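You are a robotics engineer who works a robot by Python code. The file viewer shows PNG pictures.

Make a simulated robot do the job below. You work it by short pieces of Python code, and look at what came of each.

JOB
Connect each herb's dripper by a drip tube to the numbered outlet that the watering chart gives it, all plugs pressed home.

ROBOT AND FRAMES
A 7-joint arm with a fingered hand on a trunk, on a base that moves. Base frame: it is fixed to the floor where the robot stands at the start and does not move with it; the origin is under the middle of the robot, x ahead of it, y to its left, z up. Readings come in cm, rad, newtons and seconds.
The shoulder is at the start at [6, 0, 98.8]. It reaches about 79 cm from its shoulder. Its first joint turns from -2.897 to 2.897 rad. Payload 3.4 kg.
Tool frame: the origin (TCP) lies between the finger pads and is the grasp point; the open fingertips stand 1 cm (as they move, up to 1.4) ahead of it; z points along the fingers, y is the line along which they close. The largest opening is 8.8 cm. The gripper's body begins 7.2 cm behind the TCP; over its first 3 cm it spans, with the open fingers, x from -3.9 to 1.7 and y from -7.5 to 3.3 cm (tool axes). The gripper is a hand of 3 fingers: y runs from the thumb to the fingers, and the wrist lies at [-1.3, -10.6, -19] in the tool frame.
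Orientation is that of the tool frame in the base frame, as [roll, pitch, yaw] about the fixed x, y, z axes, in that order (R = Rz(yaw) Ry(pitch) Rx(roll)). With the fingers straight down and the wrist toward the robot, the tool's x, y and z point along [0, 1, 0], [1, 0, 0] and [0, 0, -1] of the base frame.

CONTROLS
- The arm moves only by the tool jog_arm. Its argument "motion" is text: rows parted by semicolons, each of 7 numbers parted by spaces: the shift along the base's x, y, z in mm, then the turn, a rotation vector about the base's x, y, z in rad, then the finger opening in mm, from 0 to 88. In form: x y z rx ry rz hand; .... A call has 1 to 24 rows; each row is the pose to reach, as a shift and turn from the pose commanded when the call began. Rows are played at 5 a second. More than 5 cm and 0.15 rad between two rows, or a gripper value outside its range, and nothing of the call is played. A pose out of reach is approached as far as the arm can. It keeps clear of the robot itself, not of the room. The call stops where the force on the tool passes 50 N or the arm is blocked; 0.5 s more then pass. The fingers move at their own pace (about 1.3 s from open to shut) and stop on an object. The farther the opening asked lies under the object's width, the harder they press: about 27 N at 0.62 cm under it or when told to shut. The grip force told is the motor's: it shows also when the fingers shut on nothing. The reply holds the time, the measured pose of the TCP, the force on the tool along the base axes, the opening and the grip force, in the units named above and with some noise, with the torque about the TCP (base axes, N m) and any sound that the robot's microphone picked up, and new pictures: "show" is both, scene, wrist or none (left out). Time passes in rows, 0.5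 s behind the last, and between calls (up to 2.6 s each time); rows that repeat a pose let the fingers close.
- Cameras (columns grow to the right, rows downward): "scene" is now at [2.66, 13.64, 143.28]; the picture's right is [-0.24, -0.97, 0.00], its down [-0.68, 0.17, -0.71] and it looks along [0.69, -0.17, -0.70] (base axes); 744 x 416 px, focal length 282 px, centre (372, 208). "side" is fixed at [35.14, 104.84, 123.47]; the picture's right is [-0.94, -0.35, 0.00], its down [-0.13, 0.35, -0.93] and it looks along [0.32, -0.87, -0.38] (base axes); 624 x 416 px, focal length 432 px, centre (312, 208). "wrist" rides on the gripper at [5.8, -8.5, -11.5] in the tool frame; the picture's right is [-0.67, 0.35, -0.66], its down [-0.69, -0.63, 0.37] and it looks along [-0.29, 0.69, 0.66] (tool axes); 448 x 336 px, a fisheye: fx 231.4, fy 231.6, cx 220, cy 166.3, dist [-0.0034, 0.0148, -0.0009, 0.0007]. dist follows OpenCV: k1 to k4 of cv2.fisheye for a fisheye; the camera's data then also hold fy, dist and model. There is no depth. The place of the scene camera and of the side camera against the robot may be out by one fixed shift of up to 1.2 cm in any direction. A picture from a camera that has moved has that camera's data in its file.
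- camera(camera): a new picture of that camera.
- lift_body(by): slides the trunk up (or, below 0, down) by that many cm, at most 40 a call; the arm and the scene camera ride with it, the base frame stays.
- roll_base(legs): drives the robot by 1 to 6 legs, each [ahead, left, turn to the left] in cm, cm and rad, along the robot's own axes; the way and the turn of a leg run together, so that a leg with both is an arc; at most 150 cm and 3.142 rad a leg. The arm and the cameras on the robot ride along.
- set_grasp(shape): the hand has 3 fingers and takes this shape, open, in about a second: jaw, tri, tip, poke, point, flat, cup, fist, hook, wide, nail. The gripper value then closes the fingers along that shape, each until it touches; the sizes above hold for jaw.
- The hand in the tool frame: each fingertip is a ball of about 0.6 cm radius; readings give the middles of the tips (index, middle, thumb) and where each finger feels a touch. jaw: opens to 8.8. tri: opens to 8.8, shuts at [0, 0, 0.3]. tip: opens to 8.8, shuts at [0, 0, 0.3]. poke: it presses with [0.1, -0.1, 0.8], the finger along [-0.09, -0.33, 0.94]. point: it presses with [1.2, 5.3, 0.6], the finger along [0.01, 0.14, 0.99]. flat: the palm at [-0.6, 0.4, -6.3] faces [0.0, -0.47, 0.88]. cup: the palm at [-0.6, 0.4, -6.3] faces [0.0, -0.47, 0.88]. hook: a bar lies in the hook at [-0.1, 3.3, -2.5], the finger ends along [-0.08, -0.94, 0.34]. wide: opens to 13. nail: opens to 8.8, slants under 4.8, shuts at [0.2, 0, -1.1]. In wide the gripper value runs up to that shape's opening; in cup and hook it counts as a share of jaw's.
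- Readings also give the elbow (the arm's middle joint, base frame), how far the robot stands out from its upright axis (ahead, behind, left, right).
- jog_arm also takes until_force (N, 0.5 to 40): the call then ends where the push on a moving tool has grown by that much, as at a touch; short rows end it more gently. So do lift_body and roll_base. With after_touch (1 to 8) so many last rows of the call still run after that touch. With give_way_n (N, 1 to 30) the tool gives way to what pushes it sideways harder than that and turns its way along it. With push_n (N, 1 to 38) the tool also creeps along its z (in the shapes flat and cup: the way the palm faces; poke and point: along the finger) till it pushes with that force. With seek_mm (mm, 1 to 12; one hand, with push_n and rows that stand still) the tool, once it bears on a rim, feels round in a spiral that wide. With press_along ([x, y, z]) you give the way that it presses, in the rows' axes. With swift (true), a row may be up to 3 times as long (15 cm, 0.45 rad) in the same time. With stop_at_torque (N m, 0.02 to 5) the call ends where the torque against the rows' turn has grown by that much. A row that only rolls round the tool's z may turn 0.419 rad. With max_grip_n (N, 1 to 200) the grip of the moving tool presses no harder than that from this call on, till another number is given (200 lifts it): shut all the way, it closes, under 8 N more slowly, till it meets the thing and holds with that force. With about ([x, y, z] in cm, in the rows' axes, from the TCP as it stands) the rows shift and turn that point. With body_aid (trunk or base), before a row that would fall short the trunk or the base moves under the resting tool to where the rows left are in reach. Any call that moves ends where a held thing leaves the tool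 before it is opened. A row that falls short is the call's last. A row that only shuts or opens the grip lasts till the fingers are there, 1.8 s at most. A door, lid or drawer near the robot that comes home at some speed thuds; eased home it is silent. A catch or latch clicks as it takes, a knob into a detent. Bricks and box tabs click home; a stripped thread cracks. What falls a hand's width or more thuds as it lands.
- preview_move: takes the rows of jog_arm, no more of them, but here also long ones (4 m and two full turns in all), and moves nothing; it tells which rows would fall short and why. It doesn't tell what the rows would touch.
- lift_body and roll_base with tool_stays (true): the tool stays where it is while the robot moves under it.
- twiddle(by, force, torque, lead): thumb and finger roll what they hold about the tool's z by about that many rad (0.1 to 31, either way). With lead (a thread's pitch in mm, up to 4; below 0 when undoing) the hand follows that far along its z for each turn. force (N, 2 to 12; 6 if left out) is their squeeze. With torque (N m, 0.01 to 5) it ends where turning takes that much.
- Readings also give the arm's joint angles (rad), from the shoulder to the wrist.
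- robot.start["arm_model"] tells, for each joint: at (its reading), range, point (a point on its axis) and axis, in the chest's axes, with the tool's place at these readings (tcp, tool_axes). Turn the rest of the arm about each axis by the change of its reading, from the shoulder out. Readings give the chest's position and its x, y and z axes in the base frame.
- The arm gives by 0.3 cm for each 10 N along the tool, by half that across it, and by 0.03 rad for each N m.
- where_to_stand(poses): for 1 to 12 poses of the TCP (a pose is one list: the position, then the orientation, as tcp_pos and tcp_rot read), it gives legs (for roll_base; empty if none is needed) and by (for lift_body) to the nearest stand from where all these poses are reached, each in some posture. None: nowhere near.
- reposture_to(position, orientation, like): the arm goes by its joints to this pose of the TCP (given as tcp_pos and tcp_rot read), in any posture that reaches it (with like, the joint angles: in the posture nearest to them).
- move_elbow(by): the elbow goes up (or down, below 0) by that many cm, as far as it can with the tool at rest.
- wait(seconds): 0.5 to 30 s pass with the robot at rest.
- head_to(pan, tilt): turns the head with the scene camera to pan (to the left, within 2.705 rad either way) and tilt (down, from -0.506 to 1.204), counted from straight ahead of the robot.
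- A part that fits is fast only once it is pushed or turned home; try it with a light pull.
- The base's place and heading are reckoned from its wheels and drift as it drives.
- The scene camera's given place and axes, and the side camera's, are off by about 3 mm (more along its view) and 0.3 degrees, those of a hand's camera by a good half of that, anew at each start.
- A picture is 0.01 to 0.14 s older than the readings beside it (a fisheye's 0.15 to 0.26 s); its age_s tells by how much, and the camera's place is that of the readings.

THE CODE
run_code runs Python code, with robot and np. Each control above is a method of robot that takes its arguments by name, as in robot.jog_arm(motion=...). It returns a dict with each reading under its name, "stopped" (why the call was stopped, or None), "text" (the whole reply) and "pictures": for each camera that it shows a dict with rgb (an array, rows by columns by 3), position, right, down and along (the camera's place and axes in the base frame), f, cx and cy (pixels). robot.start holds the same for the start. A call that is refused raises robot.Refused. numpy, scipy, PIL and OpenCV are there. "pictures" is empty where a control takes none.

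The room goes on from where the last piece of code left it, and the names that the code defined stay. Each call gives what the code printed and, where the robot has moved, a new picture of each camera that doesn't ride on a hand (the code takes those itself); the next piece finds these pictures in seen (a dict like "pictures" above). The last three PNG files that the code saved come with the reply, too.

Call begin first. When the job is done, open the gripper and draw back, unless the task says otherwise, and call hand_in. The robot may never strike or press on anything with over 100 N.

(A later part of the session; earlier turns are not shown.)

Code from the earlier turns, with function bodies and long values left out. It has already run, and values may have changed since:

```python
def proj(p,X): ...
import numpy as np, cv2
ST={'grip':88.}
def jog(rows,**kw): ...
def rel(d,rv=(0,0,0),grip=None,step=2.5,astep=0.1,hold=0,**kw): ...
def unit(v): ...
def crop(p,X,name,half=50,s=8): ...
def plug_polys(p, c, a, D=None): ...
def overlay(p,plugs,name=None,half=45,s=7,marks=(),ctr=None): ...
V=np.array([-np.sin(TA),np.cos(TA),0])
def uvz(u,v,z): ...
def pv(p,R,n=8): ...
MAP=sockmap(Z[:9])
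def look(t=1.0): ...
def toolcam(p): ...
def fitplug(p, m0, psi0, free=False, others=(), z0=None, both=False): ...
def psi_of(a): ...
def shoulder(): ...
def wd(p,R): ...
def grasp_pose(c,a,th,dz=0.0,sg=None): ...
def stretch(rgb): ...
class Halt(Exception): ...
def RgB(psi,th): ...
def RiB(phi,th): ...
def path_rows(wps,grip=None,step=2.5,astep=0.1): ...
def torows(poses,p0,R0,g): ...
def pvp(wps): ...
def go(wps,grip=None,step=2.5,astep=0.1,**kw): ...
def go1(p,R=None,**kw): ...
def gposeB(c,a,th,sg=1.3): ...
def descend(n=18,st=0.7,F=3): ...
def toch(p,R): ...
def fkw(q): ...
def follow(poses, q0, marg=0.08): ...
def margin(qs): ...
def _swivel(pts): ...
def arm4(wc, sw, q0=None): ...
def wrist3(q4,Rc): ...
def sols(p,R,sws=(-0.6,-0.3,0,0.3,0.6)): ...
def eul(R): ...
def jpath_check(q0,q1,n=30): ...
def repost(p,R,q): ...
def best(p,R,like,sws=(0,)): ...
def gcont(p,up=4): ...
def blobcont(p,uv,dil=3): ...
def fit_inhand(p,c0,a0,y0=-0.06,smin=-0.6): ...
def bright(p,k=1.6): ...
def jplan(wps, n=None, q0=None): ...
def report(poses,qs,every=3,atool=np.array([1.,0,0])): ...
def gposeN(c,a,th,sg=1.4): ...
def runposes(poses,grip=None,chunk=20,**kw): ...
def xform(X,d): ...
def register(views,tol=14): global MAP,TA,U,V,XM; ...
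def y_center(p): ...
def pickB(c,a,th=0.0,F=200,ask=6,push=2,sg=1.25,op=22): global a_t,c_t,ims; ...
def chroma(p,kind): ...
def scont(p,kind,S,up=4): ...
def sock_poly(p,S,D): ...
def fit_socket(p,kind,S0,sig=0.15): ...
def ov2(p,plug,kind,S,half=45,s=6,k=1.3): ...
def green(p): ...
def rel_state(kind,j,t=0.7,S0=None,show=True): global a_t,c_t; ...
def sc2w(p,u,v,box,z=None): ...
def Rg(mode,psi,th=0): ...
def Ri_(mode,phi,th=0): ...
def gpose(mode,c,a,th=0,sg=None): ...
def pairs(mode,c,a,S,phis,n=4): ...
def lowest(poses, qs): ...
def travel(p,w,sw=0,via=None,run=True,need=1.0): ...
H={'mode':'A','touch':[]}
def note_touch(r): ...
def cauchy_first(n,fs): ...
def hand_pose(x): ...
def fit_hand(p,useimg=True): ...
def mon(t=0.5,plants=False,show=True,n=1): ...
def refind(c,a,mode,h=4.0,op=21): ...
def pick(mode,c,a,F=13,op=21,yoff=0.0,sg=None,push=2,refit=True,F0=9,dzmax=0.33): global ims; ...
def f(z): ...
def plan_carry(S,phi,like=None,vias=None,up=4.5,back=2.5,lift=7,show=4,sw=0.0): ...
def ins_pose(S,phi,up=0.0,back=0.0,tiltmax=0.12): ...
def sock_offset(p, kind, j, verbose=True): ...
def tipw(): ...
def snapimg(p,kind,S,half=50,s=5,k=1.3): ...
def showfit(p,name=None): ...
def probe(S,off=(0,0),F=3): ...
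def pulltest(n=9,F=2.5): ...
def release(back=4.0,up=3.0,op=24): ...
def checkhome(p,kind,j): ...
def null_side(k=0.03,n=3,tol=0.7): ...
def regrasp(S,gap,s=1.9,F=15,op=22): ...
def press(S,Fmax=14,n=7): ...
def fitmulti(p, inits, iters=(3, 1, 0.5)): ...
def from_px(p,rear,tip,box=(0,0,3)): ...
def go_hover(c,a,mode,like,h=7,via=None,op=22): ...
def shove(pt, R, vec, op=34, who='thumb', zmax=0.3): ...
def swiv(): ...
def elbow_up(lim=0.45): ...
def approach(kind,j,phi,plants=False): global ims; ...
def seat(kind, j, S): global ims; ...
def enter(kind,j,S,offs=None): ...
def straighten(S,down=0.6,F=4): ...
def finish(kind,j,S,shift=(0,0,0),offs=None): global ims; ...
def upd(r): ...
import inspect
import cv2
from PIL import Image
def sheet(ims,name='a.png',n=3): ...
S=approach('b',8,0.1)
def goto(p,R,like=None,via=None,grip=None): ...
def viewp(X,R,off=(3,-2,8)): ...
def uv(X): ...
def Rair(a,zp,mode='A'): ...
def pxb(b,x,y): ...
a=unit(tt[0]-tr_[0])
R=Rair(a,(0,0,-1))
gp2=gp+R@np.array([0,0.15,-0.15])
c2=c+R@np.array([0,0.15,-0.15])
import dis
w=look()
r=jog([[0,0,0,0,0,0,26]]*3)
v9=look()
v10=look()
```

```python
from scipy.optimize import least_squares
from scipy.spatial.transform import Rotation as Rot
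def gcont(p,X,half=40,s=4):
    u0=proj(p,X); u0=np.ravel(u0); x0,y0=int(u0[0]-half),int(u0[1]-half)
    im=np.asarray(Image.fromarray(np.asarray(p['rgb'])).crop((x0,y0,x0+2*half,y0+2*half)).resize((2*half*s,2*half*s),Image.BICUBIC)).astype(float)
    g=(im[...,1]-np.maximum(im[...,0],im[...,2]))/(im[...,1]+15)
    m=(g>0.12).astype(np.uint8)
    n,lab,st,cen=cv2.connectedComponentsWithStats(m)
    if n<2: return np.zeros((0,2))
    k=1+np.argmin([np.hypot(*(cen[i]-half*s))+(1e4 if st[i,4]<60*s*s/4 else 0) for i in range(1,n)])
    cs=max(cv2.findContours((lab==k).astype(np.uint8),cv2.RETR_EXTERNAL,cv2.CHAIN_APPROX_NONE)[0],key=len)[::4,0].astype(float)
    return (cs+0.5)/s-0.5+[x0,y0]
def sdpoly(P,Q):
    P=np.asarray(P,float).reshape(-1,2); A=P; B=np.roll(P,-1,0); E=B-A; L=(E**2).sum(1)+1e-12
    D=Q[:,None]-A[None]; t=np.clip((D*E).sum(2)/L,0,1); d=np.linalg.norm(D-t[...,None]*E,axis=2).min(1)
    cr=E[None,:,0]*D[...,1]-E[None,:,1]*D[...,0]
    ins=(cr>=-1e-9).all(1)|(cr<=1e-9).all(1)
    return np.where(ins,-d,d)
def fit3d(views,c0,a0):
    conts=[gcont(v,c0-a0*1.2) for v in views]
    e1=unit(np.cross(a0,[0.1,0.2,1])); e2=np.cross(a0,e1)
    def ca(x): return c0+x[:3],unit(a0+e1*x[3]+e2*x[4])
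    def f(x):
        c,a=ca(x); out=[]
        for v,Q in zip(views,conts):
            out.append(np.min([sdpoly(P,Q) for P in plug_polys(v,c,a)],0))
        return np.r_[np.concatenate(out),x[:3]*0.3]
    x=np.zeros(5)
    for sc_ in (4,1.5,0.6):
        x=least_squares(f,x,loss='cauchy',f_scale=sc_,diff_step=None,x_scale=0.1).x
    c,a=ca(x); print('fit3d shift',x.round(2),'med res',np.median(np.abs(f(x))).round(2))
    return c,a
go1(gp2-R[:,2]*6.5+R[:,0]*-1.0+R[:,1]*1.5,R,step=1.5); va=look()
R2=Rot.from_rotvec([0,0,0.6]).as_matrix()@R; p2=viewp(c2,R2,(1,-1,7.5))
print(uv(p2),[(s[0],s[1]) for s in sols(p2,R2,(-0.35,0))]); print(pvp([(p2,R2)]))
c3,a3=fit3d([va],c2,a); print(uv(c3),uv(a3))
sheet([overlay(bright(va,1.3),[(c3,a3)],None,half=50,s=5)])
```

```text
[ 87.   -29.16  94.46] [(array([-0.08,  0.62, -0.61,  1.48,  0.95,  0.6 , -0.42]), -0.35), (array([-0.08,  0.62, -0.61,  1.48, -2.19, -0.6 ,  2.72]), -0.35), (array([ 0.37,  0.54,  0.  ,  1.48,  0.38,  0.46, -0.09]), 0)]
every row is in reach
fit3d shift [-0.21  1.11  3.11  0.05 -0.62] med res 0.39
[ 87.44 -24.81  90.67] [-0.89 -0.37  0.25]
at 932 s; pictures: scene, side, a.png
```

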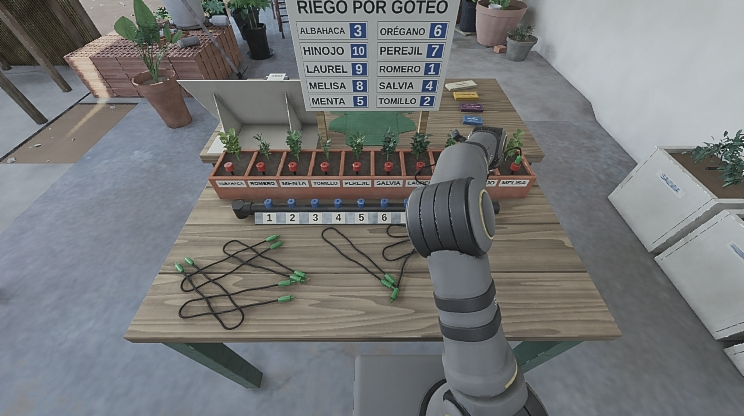

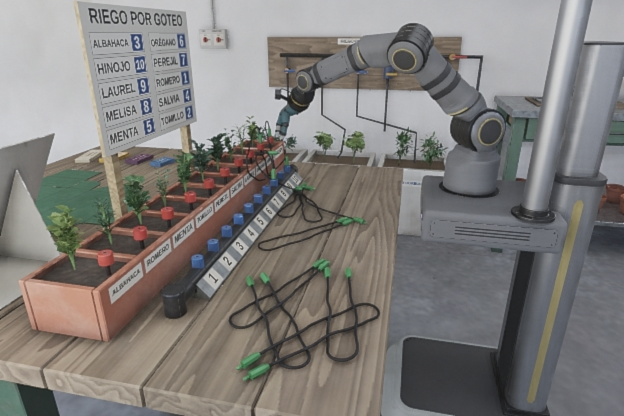

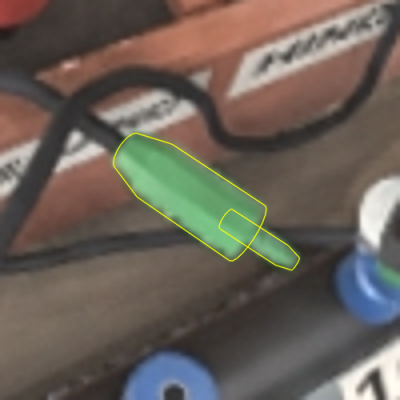

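```python
go1(p2+np.array([0,0,1.]),R2); vb=look()
R3=Rot.from_rotvec(V*-0.55).as_matrix()@R2; p3=viewp(c2,R3,(1,-1,8.5))
print(uv(p3),uv(R3[:,2]),[(s[0],s[1]) for s in sols(p3,R3,(-0.35,0))]); pvp([(p3,R3)])
c3,a3=fit3d([va,vb],c2,a); print(uv(c3),uv(a3))
sheet([overlay(bright(v,1.3),[(c3,a3)],None,half=50,s=5) for v in (va,vb)])
```

```text
[ 82.85 -29.41  93.92] [ 0.61  0.26 -0.75] [(array([-0.18,  0.53, -0.75,  2.07,  2.45,  0.84, -1.89]), -0.35), (array([-0.18,  0.53, -0.75,  2.07, -0.69, -0.84,  1.25]), -0.35), (array([ 0.49,  0.4 ,  0.  ,  2.07,  2.47,  0.67, -2.2 ]), 0), (array([ 0.49,  0.4 ,  0.  ,  2.07, -0.68, -0.67,  0.94]), 0)]
fit3d shift [-0.06  0.8   2.3  -0.03 -0.3 ] med res 0.48
[ 87.54 -25.13  89.85] [-0.88 -0.48  0.01]
at 935 s; pictures: scene, side, a.png
```

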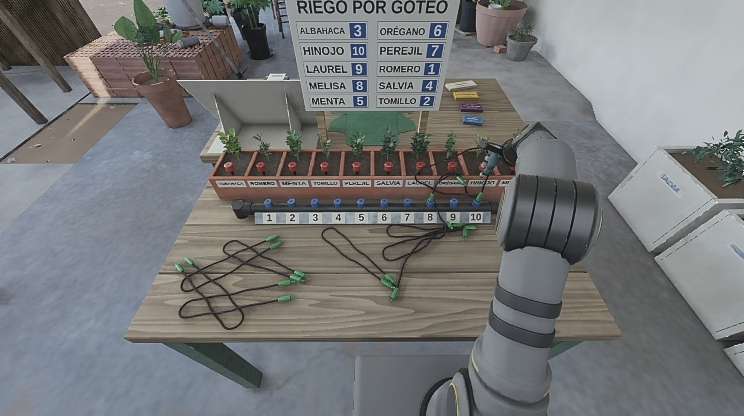

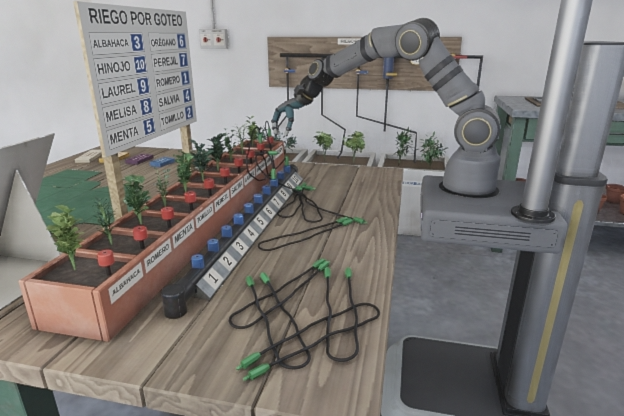

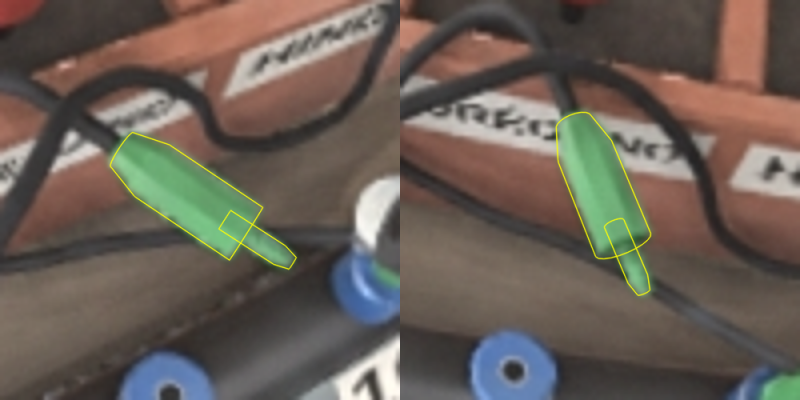

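```python
print(pvp([(p3+np.array([0,0,1.]),R3)]))
go1(p3+np.array([0,0,1.]),R3); vc=look()
def fit3d(views,c0,a0):
    conts=[gcont(v,c0-a0*1.2) for v in views]
    e1=unit(np.cross(a0,[0.1,0.2,1])); e2=np.cross(a0,e1)
    def ca(x): return c0+x[:3],unit(a0+e1*x[3]+e2*x[4])
    def f(x):
        c,a=ca(x); out=[]
        for v,Q in zip(views,conts):
            out.append(np.min([sdpoly(P,Q) for P in plug_polys(v,c,a)],0)-x[5])
        return np.r_[np.concatenate(out),x[:3]*0.3,(x[5]-0.5)*2]
    x=np.zeros(6)
    for sc_ in (4,1.5,0.6):
        x=least_squares(f,x,loss='cauchy',f_scale=sc_,x_scale=0.1).x
    c,a=ca(x); print('fit3d shift',x.round(2),'med res',np.median(np.abs(f(x))).round(2))
    return c,a
c3,a3=fit3d([va,vb,vc],c2+np.array([0,0,1]),a); print(uv(c3),uv(a3),[uv(np.array(v['position'])) for v in (va,vb,vc)])
sheet([overlay(bright(v,1.3),[(c3,a3)],None,half=50,s=5) for v in (va,vb,vc)])
print(ST['q'])
```

```text
every row is in reach
fit3d shift [-0.02  0.74  1.11 -0.05 -0.19  0.24] med res 0.48
[ 87.57 -25.2   89.67] [-0.86 -0.5  -0.1 ] [array([ 84.64, -19.02, 107.24]), array([ 80.41, -23.43, 107.92]), array([ 70.32, -23.51, 102.44])]
[ 0.62  0.37  0.14  2.07  2.44  0.61 -2.21]
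at 937 s; pictures: scene, side, a.png
```

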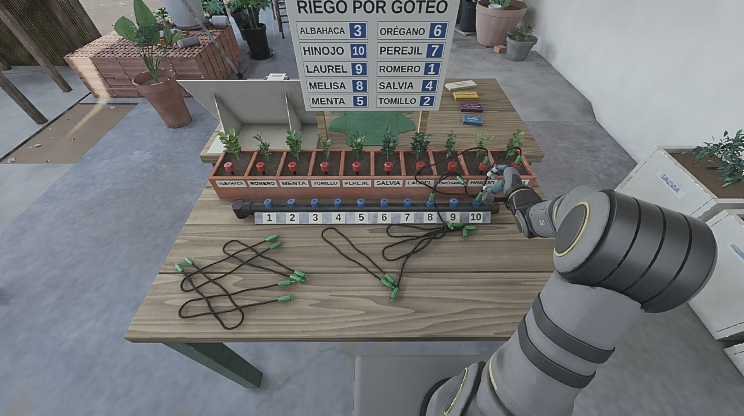

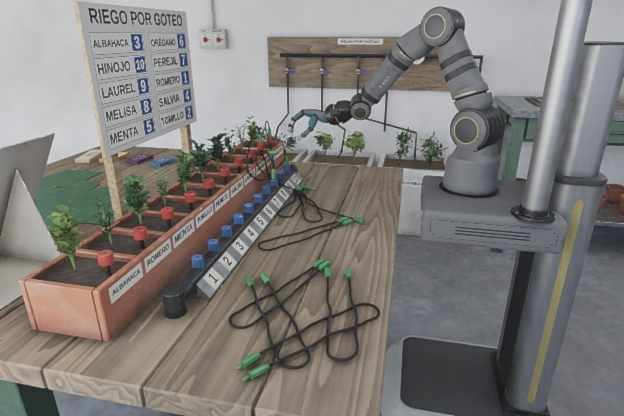

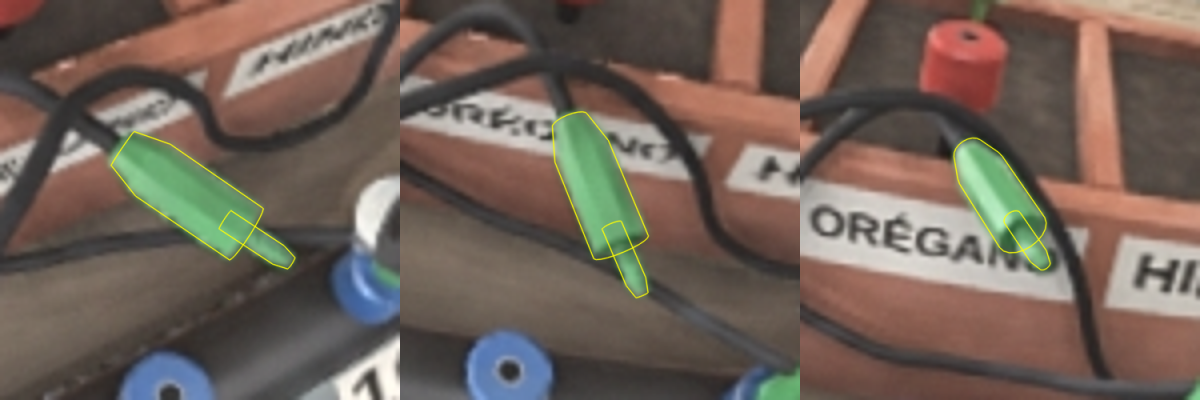

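```python
c,a=c3,a3
R=Rair(a,(0,0,-1)); gp=c-R@np.array([-1.68,0,0.38])
go1(p2+np.array([0,0,1.5]),R2); print(ST['q'])
go1(gp-R[:,2]*5.5,R,grip=24); vd=look(); print(ST['q'])
c4,a4=fit3d([vd,vc],c,a); print(uv(c4),uv(a4))
sheet([overlay(bright(v,1.3),[(c4,a4)],None,half=50,s=5) for v in (vd,vc)])
```

```text
[ 0.18  0.53 -0.26  1.46  0.59  0.54 -0.21]
[-0.45  0.81 -0.86  1.24  0.16  0.82  0.91]
fit3d shift [ 0.07 -0.02 -0.06  0.01  0.    0.46] med res 0.22
[ 87.64 -25.22  89.61] [-0.87 -0.49 -0.1 ]
at 942 s; pictures: scene, side, a.png
```

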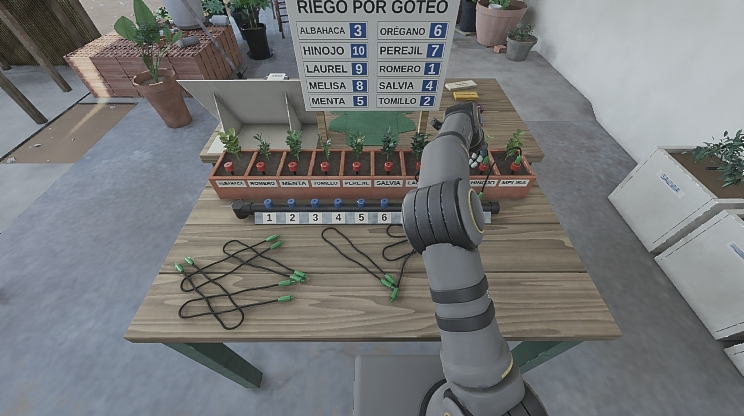

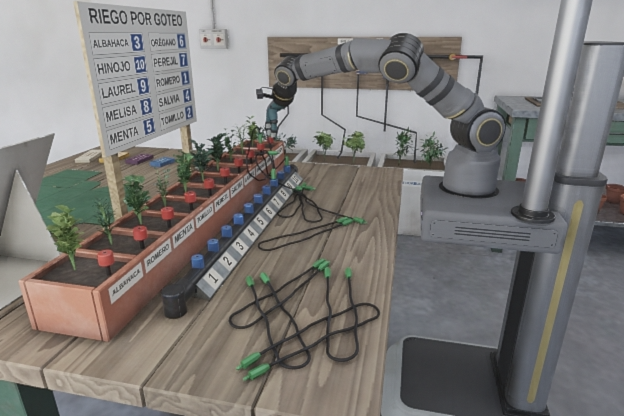

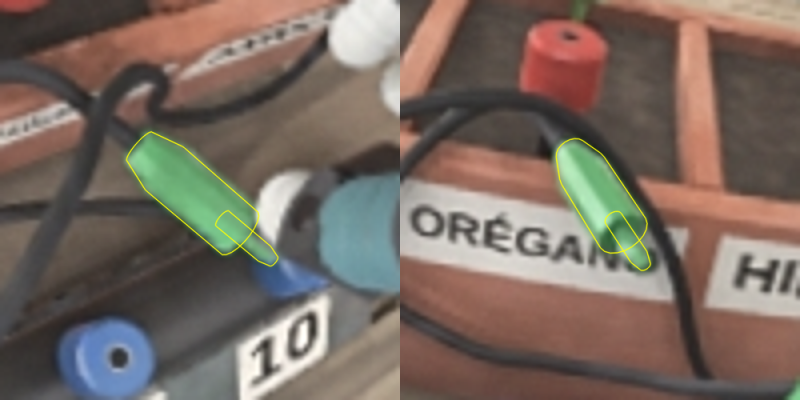

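```python
c,a=c4,a4
R=Rair(a,(0,0,-1)); gp=c-R@np.array([-1.68,0,0.38])
go1(gp-R[:,2]*1.5,R,step=1.2); v7=look()
go1(gp,R,step=0.6,until_force=2.5); v8=look()
r=jog([[0,0,0,0,0,0,15]]*3); v9=look()
print(r['width'],r.get('touch'), R.T@(c-ST['p']))
ims=[overlay(bright(v,1.3),[(c,a)],None,half=40,s=5) for v in (v7,v8,v9)]
sheet(ims)
```

```text
1.54 None [-1.62 -0.1   0.5 ]
at 949 s; pictures: scene, side, a.png
```

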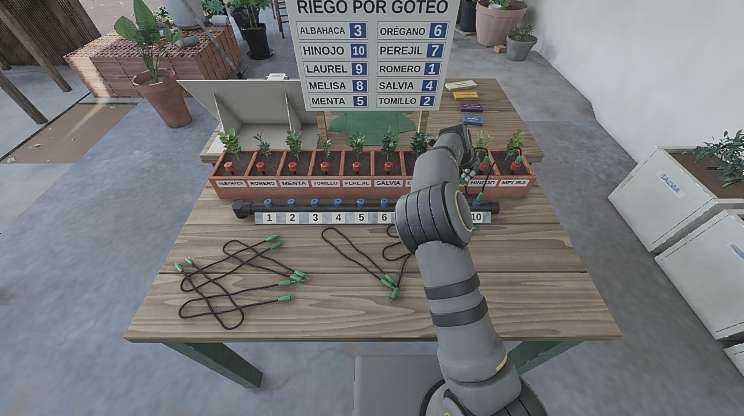

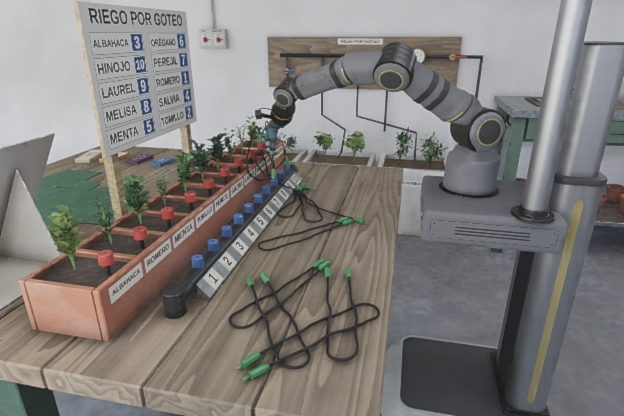

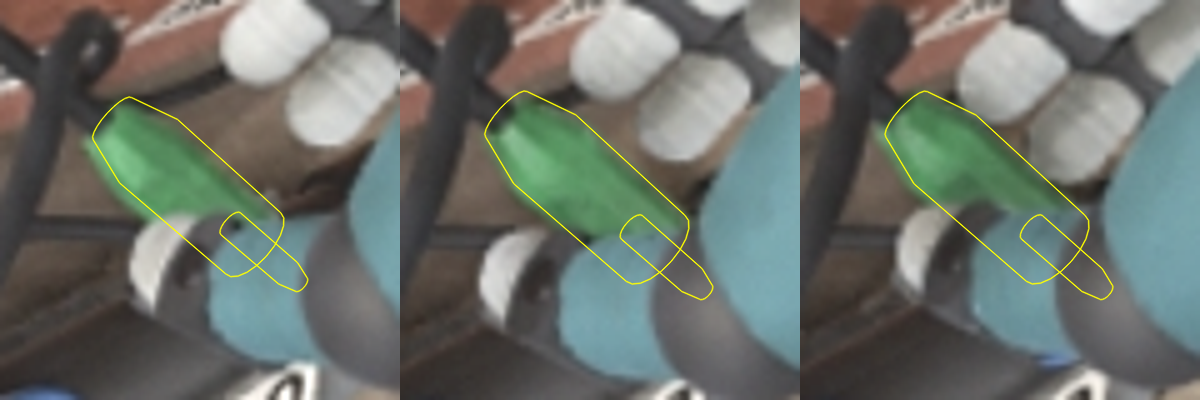

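```python
rel(ST['R']@np.array([0,-0.08,0.22]),grip=15)
r=jog([[0,0,0,0,0,0,4]]*2,max_grip_n=9)
print(r['width'],r['grip_force'],r.get('touch'),r['fingertips'])
H.update(mode='A',touch=[],x=np.array([1.65,-0.12,0.35,0.04,0.]),snap=False)
note_touch(r); ims=[]
p=mon()
if r['width']>0.5:
    r=jog([[0,0,0,0,0,0,0]]*2,max_grip_n=12); note_touch(r); p=mon(n=2); print(ST['r'].get('touch'))
sheet(ims+[showfit(ST['w'])],n=3)
S=MAP['b'][8]
if ST['r']['width']>0.5:
    poses=plan_carry(S,0.25,like=np.array([0.4,-1.37,1.45]),lift=2,up=3.5,back=1.0,show=2)
    for p_,R_ in poses[::2]: print(uv(p_), uv(R_@H['a']), uv(R_[:,2]))
```

```text
1.04 8.7 [[0.55, 0.58, 0.41], [-0.85, 0.64, 0.32], [-0.04, -0.68, 0.14]] [[0.56, 0.96, 0.32], [-0.94, 0.92, 0.29], [0.0, -1.13, 0.2]]
Traceback (most recent call last):
  File "code126", line 7, in <module>
    p=mon()
TypeError: gcont() missing 1 required positional argument: 'X'
at 951 s; pictures: scene, side
```

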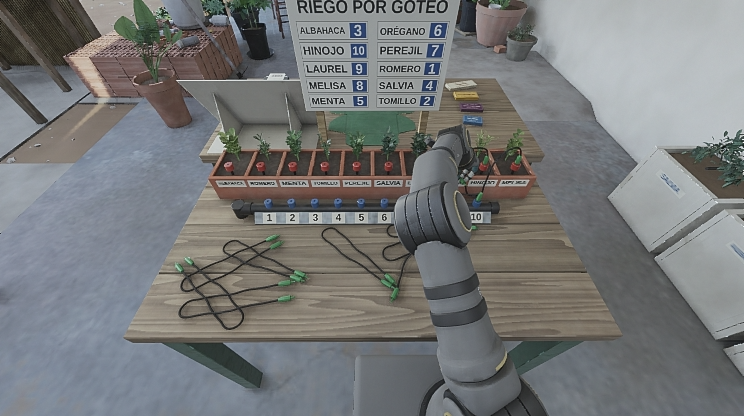

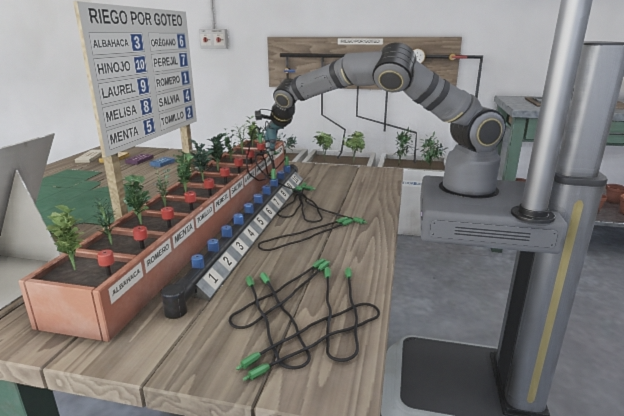

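```python
import linecache, gc, types
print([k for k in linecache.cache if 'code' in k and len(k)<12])
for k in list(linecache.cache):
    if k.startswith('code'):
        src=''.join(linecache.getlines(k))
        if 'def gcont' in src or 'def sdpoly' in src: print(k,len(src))
print([ (o.__code__.co_filename,o.__name__) for o in gc.get_objects() if isinstance(o,types.FunctionType) and o.__name__ in ('gcont','sdpoly')])
def uses(co,nm): return nm in co.co_names or any(uses(k,nm) for k in co.co_consts if hasattr(k,'co_code'))
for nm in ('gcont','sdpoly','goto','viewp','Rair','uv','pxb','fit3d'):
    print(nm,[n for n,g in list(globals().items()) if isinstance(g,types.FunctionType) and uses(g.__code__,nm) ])
print(' '.join(i.argrepr or i.opname for i in dis.get_instructions(blobcont)))
```

```text
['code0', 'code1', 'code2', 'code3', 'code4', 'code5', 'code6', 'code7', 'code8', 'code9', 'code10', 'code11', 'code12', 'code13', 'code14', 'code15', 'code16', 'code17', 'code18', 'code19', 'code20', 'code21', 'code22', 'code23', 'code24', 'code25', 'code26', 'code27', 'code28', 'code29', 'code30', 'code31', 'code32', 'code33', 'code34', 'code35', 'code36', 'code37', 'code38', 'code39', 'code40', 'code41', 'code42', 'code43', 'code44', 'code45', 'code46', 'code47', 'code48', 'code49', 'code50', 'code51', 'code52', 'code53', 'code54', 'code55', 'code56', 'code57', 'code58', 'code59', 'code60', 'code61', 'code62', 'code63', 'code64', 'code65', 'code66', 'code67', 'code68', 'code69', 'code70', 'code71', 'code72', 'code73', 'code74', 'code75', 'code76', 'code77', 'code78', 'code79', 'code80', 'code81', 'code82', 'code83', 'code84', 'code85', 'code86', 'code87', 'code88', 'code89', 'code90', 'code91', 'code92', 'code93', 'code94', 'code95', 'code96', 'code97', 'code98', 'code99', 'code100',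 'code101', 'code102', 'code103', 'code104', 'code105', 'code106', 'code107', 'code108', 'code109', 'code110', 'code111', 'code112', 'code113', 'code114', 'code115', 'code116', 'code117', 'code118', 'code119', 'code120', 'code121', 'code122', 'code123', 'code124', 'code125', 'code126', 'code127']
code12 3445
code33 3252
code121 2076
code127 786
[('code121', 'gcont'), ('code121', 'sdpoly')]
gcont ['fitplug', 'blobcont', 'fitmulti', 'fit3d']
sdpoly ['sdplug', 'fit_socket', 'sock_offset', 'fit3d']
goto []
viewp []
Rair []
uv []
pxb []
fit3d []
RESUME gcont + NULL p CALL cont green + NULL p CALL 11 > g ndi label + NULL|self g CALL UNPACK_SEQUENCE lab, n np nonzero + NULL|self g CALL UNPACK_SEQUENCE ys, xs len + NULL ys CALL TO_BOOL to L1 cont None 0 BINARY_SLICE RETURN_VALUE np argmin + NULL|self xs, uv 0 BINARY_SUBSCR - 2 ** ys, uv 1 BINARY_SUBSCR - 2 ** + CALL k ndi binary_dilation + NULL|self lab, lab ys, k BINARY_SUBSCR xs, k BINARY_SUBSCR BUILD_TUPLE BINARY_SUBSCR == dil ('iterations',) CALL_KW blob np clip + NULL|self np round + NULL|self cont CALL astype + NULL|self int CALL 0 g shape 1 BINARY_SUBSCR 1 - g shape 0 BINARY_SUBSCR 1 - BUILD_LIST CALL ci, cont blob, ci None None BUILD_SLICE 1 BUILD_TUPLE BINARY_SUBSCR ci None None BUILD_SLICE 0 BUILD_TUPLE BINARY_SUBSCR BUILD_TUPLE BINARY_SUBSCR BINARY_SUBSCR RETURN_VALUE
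at 951 s; pictures: none, as the robot has not moved
```

```python
import ast
def mysrc(name,before=10**6):
    out=None
    for i in range(0,min(before,2000)):
        L=linecache.cache.get('code%d'%i)
        if not L: continue
        s=''.join(linecache.getlines('code%d'%i))
        try: t_=ast.parse(s)
        except: continue
        for nd in t_.body:
            if isinstance(nd,ast.FunctionDef) and nd.name==name: out=ast.get_source_segment(s,nd)
    return out
gcont3=gcont; sdpoly3=sdpoly
exec(mysrc('gcont',121),globals()); exec(mysrc('sdpoly',121),globals())
exec(mysrc('fit3d').replace('gcont(','gcont3(').replace('sdpoly(','sdpoly3('),globals())
for n in ['pick','mon','fit_hand','ins_pose','plan_carry','approach','probe','enter','straighten','seat','press','regrasp','travel','jog','go','shove','go_hover','refind','pairs']:
    print(mysrc(n)); print()
```

```text
Traceback (most recent call last):
  File "code128", line 15, in <module>
    exec(mysrc('gcont',121),globals()); exec(mysrc('sdpoly',121),globals())
    ~~~~^^^^^^^^^^^^^^^^^^^^^^^^^^^^^^
TypeError: exec() arg 1 must be a string, bytes or code object
at 951 s; pictures: none, as the robot has not moved
```

```python
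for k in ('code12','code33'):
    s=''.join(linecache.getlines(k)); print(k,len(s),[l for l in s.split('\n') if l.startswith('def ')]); 
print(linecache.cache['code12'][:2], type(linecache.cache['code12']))
for n in ['fitplug','blobcont','sdplug','pick','fit3d']:
    print(n,globals()[n].__code__.co_filename,globals()[n].__code__.co_firstlineno, mysrc(n) is not None)
```

```text
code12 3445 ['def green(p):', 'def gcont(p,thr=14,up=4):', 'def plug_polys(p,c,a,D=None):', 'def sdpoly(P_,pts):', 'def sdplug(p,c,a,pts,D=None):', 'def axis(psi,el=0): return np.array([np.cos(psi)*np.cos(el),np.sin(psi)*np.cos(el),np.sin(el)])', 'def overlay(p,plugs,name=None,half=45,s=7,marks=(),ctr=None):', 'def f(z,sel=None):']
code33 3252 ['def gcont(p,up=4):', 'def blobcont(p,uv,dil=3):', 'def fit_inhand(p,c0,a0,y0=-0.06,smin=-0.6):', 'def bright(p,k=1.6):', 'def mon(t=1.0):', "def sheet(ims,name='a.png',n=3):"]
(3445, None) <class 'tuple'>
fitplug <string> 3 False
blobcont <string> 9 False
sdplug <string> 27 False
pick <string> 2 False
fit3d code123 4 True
at 951 s; pictures: none, as the robot has not moved
```

```python
def mysrc(name,before=10**6):
    out=None
    for i in range(0,min(before,2000)):
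        if 'code%d'%i not in linecache.cache: continue
        L=''.join(linecache.getlines('code%d'%i)).split('\n')
        for k,l in enumerate(L):
            if l.startswith('def %s('%name):
                e=k+1
                while e<len(L) and (L[e].startswith(' ') or not L[e].strip()): e+=1
                out='\n'.join(L[k:e]).rstrip()
    return out
exec(mysrc('gcont',121),globals()); exec(mysrc('sdpoly',121),globals())
exec(mysrc('fit3d').replace('gcont(','gcont3(').replace('sdpoly(','sdpoly3('),globals())
for n in ['gcont','sdpoly','pick','mon','fit_hand','ins_pose','plan_carry','approach','probe','enter','straighten','seat','press','regrasp','travel','jog','go','shove','go_hover','refind','pairs']:
    print(mysrc(n,121)); print()
```

```text
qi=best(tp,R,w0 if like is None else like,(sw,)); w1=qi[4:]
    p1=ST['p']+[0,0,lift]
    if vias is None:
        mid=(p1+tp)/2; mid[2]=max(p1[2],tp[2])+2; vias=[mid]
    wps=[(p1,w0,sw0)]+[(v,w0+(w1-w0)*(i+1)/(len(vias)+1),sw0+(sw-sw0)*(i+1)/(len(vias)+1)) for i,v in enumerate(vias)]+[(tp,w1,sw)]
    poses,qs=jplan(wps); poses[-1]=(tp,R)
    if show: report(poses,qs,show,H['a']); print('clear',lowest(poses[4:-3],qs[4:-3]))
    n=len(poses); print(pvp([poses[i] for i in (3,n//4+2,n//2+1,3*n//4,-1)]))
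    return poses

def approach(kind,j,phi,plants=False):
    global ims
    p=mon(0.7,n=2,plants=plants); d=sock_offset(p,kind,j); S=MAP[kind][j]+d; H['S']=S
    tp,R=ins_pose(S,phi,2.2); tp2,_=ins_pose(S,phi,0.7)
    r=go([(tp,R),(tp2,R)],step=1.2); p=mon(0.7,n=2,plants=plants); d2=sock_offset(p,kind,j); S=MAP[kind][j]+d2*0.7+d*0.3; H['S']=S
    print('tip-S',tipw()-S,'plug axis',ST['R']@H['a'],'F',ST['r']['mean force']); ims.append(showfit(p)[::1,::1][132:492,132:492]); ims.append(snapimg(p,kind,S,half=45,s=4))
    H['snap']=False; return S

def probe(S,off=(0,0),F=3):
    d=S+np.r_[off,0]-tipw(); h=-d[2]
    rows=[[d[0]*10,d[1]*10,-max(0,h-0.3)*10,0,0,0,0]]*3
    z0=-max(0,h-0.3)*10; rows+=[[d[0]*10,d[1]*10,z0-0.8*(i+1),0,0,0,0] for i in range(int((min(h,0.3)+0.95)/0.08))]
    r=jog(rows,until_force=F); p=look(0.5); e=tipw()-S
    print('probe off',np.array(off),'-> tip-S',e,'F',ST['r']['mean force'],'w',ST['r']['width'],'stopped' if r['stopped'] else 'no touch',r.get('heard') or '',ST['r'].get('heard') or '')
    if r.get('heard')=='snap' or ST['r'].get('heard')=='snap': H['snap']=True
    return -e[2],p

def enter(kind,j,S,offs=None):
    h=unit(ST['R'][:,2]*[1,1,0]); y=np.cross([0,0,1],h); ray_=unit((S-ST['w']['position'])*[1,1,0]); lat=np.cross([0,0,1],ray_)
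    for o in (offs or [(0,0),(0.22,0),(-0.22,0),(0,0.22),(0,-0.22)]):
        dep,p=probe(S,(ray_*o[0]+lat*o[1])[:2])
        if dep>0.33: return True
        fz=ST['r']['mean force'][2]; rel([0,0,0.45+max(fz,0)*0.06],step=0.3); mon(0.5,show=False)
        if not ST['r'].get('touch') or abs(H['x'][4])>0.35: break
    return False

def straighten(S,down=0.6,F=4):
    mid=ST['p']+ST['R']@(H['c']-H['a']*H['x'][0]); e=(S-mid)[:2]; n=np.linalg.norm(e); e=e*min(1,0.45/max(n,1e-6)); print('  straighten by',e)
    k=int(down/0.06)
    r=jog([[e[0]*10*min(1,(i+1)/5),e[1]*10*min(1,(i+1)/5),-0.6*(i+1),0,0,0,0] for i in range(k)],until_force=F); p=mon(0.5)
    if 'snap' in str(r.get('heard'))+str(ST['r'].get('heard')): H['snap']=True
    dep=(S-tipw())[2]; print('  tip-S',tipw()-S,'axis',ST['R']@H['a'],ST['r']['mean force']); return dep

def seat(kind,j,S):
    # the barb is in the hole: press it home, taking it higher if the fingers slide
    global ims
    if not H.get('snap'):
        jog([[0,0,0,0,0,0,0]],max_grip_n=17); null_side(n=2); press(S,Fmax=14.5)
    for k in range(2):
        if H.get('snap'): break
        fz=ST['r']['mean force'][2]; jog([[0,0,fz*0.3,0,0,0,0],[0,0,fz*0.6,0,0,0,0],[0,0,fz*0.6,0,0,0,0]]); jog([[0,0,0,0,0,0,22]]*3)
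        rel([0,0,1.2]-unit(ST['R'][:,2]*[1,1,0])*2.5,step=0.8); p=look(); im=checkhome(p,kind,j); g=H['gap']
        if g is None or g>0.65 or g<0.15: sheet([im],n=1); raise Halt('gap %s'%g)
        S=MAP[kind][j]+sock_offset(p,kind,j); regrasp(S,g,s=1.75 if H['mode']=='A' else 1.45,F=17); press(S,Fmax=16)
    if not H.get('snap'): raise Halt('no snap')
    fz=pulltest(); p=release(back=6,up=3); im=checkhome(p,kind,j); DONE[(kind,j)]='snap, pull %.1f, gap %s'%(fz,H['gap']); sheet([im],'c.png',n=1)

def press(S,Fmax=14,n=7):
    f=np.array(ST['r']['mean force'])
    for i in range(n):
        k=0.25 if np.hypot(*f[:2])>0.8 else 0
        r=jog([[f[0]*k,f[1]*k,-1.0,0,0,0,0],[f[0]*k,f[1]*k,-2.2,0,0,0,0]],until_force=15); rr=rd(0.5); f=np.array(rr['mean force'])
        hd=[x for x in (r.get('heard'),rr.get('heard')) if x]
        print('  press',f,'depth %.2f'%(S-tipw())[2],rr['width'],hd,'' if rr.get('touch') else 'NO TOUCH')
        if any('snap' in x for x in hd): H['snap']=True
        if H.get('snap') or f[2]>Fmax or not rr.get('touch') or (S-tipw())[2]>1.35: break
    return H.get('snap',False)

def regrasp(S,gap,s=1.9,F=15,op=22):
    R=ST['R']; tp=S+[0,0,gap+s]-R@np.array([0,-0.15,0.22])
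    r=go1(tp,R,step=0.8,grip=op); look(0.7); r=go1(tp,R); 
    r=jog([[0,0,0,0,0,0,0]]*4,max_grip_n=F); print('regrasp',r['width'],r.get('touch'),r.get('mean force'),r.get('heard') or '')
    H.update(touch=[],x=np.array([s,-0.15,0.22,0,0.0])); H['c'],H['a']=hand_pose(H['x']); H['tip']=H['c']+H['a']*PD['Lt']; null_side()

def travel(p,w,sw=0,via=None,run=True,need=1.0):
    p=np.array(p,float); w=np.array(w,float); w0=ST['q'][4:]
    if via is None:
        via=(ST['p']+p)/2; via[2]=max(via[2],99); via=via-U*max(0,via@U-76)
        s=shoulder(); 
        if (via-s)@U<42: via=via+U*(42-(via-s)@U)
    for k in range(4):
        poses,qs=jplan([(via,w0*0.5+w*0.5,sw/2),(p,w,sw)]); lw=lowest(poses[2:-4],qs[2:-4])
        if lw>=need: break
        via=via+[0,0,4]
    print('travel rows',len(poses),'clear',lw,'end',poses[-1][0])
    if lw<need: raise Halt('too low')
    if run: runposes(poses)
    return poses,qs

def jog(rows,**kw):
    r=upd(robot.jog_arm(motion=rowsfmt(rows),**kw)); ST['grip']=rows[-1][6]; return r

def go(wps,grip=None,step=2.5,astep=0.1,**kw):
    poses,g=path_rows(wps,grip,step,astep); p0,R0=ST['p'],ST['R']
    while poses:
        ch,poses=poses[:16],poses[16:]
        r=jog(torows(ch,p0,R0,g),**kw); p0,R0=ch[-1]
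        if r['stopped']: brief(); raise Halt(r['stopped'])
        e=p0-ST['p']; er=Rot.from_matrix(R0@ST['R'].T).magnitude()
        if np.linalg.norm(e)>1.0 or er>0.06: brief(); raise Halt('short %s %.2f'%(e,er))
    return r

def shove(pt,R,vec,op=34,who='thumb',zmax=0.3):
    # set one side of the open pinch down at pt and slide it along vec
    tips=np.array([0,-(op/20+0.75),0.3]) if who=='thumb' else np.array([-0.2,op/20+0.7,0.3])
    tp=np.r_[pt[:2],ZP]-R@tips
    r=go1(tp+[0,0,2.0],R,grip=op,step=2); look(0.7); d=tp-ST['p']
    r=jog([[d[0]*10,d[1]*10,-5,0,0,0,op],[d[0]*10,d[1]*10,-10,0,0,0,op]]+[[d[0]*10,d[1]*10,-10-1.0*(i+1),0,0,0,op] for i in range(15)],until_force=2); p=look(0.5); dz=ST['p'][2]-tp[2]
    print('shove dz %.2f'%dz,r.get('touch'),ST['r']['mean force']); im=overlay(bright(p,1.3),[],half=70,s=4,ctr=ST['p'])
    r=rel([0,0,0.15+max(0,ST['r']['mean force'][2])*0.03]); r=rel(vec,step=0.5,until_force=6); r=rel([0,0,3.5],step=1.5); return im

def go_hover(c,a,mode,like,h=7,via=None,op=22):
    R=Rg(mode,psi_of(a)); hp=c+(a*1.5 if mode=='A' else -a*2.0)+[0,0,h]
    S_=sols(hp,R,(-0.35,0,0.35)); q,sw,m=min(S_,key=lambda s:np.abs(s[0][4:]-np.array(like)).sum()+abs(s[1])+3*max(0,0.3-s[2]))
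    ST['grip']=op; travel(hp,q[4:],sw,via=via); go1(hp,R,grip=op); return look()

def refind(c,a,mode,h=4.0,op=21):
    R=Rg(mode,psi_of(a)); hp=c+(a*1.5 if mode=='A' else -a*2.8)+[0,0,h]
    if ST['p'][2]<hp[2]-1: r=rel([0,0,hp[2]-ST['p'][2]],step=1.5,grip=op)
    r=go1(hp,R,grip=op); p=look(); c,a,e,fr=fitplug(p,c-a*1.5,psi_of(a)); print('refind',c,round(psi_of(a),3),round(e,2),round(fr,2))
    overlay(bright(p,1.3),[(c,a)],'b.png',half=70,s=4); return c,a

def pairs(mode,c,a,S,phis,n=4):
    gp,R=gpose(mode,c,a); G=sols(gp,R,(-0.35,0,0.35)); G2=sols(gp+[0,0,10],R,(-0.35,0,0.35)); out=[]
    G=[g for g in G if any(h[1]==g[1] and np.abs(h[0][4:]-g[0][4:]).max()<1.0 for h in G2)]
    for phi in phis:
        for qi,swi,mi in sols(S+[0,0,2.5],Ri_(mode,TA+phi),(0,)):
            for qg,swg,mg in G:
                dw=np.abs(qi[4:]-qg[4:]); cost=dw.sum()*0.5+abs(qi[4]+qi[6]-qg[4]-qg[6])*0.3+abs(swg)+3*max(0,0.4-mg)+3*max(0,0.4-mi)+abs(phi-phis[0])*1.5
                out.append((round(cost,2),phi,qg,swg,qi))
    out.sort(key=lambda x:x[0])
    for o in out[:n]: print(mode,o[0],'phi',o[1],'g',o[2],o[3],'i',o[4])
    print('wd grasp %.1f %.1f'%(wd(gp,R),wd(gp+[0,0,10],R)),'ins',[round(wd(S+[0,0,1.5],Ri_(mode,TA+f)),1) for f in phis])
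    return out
at 951 s; pictures: none, as the robot has not moved
```

```python
ims=[]
p=mon()
r=jog([[0,0,0,0,0,0,0]]*2,max_grip_n=12); note_touch(r); p=mon(n=2); print(ST['r'].get('touch'))
sheet(ims+[showfit(ST['w'])],n=3)
S=MAP['b'][8]
print(ST['q'])
poses=plan_carry(S,0.25,like=np.array([0.4,-1.37,1.45]),lift=0.5,up=3.5,back=1.0,show=2,vias=[uvz(84.5,-25,91.5)])
for p_,R_ in poses[::2]: print(uv(p_), uv(R_@H['a']), uv(R_[:,2]))
```

```text
t 952 w 0.93 g 9.8 x [ 1.75  0.    0.37 -0.    0.04  0.09] tip [-2.83  0.01  0.26] (0.17, 55, np.float64(0.01), np.float64(-0.04)) 
t 954 w 0.89 g 12.1 x [ 1.81 -0.04  0.35  0.03  0.04 -0.06] tip [-2.89 -0.14  0.22] (0.12, 59, np.float64(-0.04), np.float64(0.02)) 
[[0.35, 0.55, 0.41], [-1.0, 0.56, 0.37], [-0.07, -0.74, 0.15]]
[-0.45  0.9  -0.84  1.29  0.18  0.71  0.97]
0 [ 91.5  -13.21  90.26] plug [-0.82 -0.57 -0.06] low 89.3 [-0.45  0.9  -0.84  1.29  0.18  0.71  0.97]
2 [ 91.11 -13.21  90.53] plug [-0.82 -0.56 -0.12] low 89.5 [-0.48  0.85 -0.84  1.39  0.18  0.61  1.  ]
4 [ 90.27 -13.46  90.73] plug [-0.81 -0.53 -0.26] low 89.8 [-0.52  0.75 -0.84  1.56  0.19  0.43  1.04]
6 [ 89.44 -13.71  90.92] plug [-0.79 -0.49 -0.38] low 90.0 [-0.55  0.67 -0.84  1.72  0.2   0.24  1.09]
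8 [ 88.6  -13.96  91.11] plug [-0.74 -0.44 -0.5 ] low 90.3 [-0.55  0.6  -0.82  1.85  0.21  0.06  1.14]
10 [ 87.76 -14.21  91.31] plug [-0.69 -0.39 -0.61] low 90.5 [-0.52  0.54 -0.77  1.97  0.22 -0.13  1.18]
12 [ 86.93 -14.46  91.5 ] plug [-0.62 -0.33 -0.71] low 90.8 [-0.46  0.5  -0.7   2.07  0.22 -0.31  1.23]
14 [ 86.91 -14.21  91.34] plug [-0.54 -0.27 -0.8 ] low 90.8 [-0.34  0.5  -0.56  2.12  0.23 -0.5   1.28]
16 [ 86.89 -13.97  91.17] plug [-0.45 -0.21 -0.87] low 90.7 [-0.21  0.52 -0.41  2.15  0.24 -0.69  1.32]
18 [ 86.88 -13.72  91.01] plug [-0.34 -0.15 -0.93] low 90.1 [-0.08  0.56 -0.26  2.17  0.25 -0.87  1.37]
20 [ 86.86 -13.47  90.85] plug [-0.23 -0.09 -0.97] low 88.3 [ 0.02  0.63 -0.14  2.16  0.26 -1.06  1.41]
22 [ 86.84 -13.22  90.68] plug [-0.11 -0.03 -0.99] low 85.6 [ 0.1   0.73 -0.04  2.13  0.27 -1.24  1.46]
23 [ 86.84 -13.1   90.6 ] plug [-0.04 -0.01 -1.  ] low 84.1 [ 0.13  0.78  0.    2.1   0.27 -1.34  1.48]
clear -3.1
every row is in reach
[ 89.19 -24.32  90.26] [-0.88 -0.46 -0.06] [ 0.09  0.04 -1.  ]
[ 88.8  -24.27  90.53] [-0.88 -0.45 -0.12] [ 0.15  0.07 -0.99]
[ 87.94 -24.42  90.73] [-0.87 -0.42 -0.26] [ 0.27  0.11 -0.95]
[ 87.08 -24.56  90.92] [-0.84 -0.39 -0.38] [ 0.39  0.15 -0.91]
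[ 86.22 -24.71  91.11] [-0.79 -0.35 -0.5 ] [ 0.51  0.19 -0.84]
[ 85.36 -24.85  91.31] [-0.73 -0.3  -0.61] [ 0.61  0.21 -0.76]
[ 84.5 -25.   91.5] [-0.66 -0.25 -0.71] [ 0.7   0.23 -0.67]
[ 84.51 -24.75  91.34] [-0.57 -0.21 -0.8 ] [ 0.78  0.25 -0.57]
[ 84.53 -24.5   91.17] [-0.47 -0.16 -0.87] [ 0.85  0.26 -0.46]
[ 84.54 -24.26  91.01] [-0.36 -0.11 -0.93] [ 0.9   0.27 -0.34]
[ 84.56 -24.01  90.85] [-0.24 -0.06 -0.97] [ 0.94  0.27 -0.21]
[ 84.57 -23.76  90.68] [-0.11 -0.02 -0.99] [ 0.96  0.26 -0.07]
at 954 s; pictures: scene, side, a.png
```

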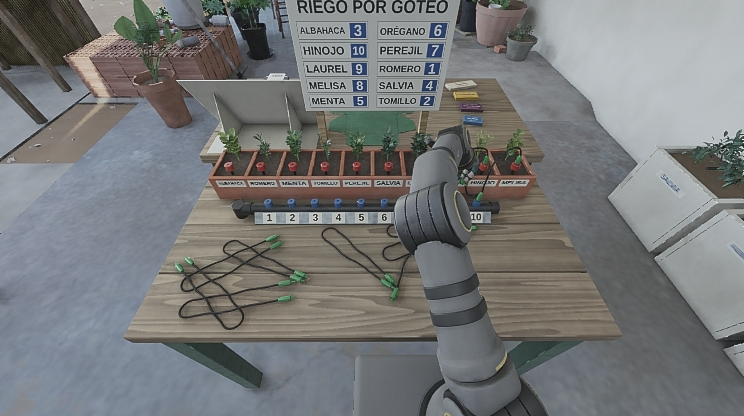

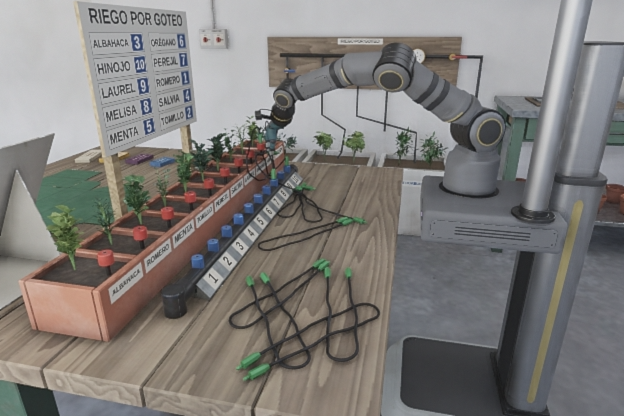

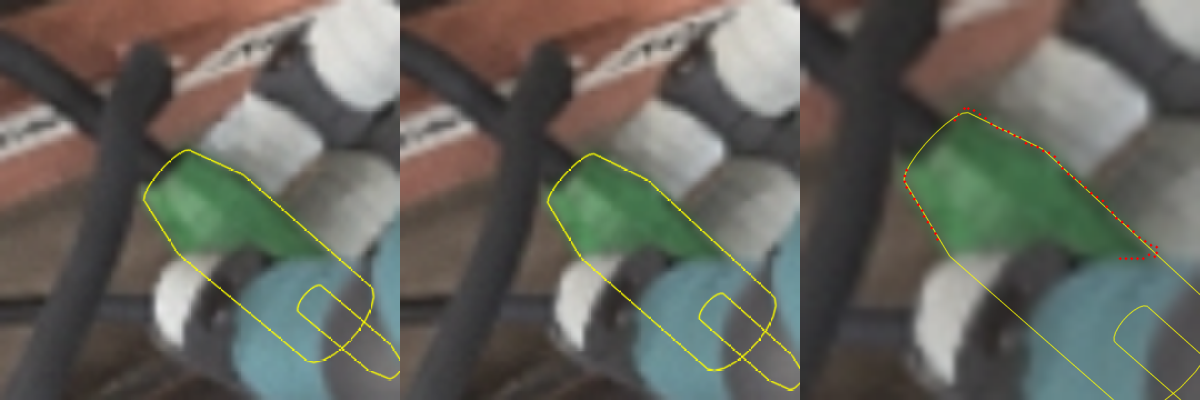

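```python
ims=[]
runposes(poses[:13]); mon()
if H['x'][2]>0.62 or ST['r']['width']<0.6: sheet(ims); raise Halt('creeping')
runposes(poses[13:]); print(ST['q'])
S=approach('b',8,0.25)
sheet(ims,n=3)
```

```text
t 957 w 0.86 g 12.1 x [ 1.85 -0.06  0.36  0.    0.14 -0.01] tip [-2.9  -0.07 -0.05] (0.19, 56, np.float64(-0.06), np.float64(-0.01)) 
[-0.19  0.83 -0.33  2.1   0.37 -1.27  1.69]
t 961 w 0.86 g 11.9 x [ 1.83 -0.03  0.39  0.01  0.13  0.13] tip [-2.88 -0.06  0.01] (0.18, 54, np.float64(-0.03), np.float64(-0.01)) 
   offset [-0.01  0.13 -0.04] holes ['b8'] outlines ['b8', 'b9'] 0.24
t 964 w 0.90 g 12.2 x [ 1.79 -0.07  0.36  0.01  0.1   0.07] tip [-2.85 -0.1   0.09] (0.22, 59, np.float64(-0.07), np.float64(-0.01)) 
   offset [-0.07  0.05 -0.05] holes [] outlines ['b8', 'b9', 'r6', 'r7'] 0.37
tip-S [-0.05  0.03  0.73] plug axis [-0.1  -0.03 -1.  ] F [0.07, -0.17, 0.06]
at 964 s; pictures: scene, side, a.png
```

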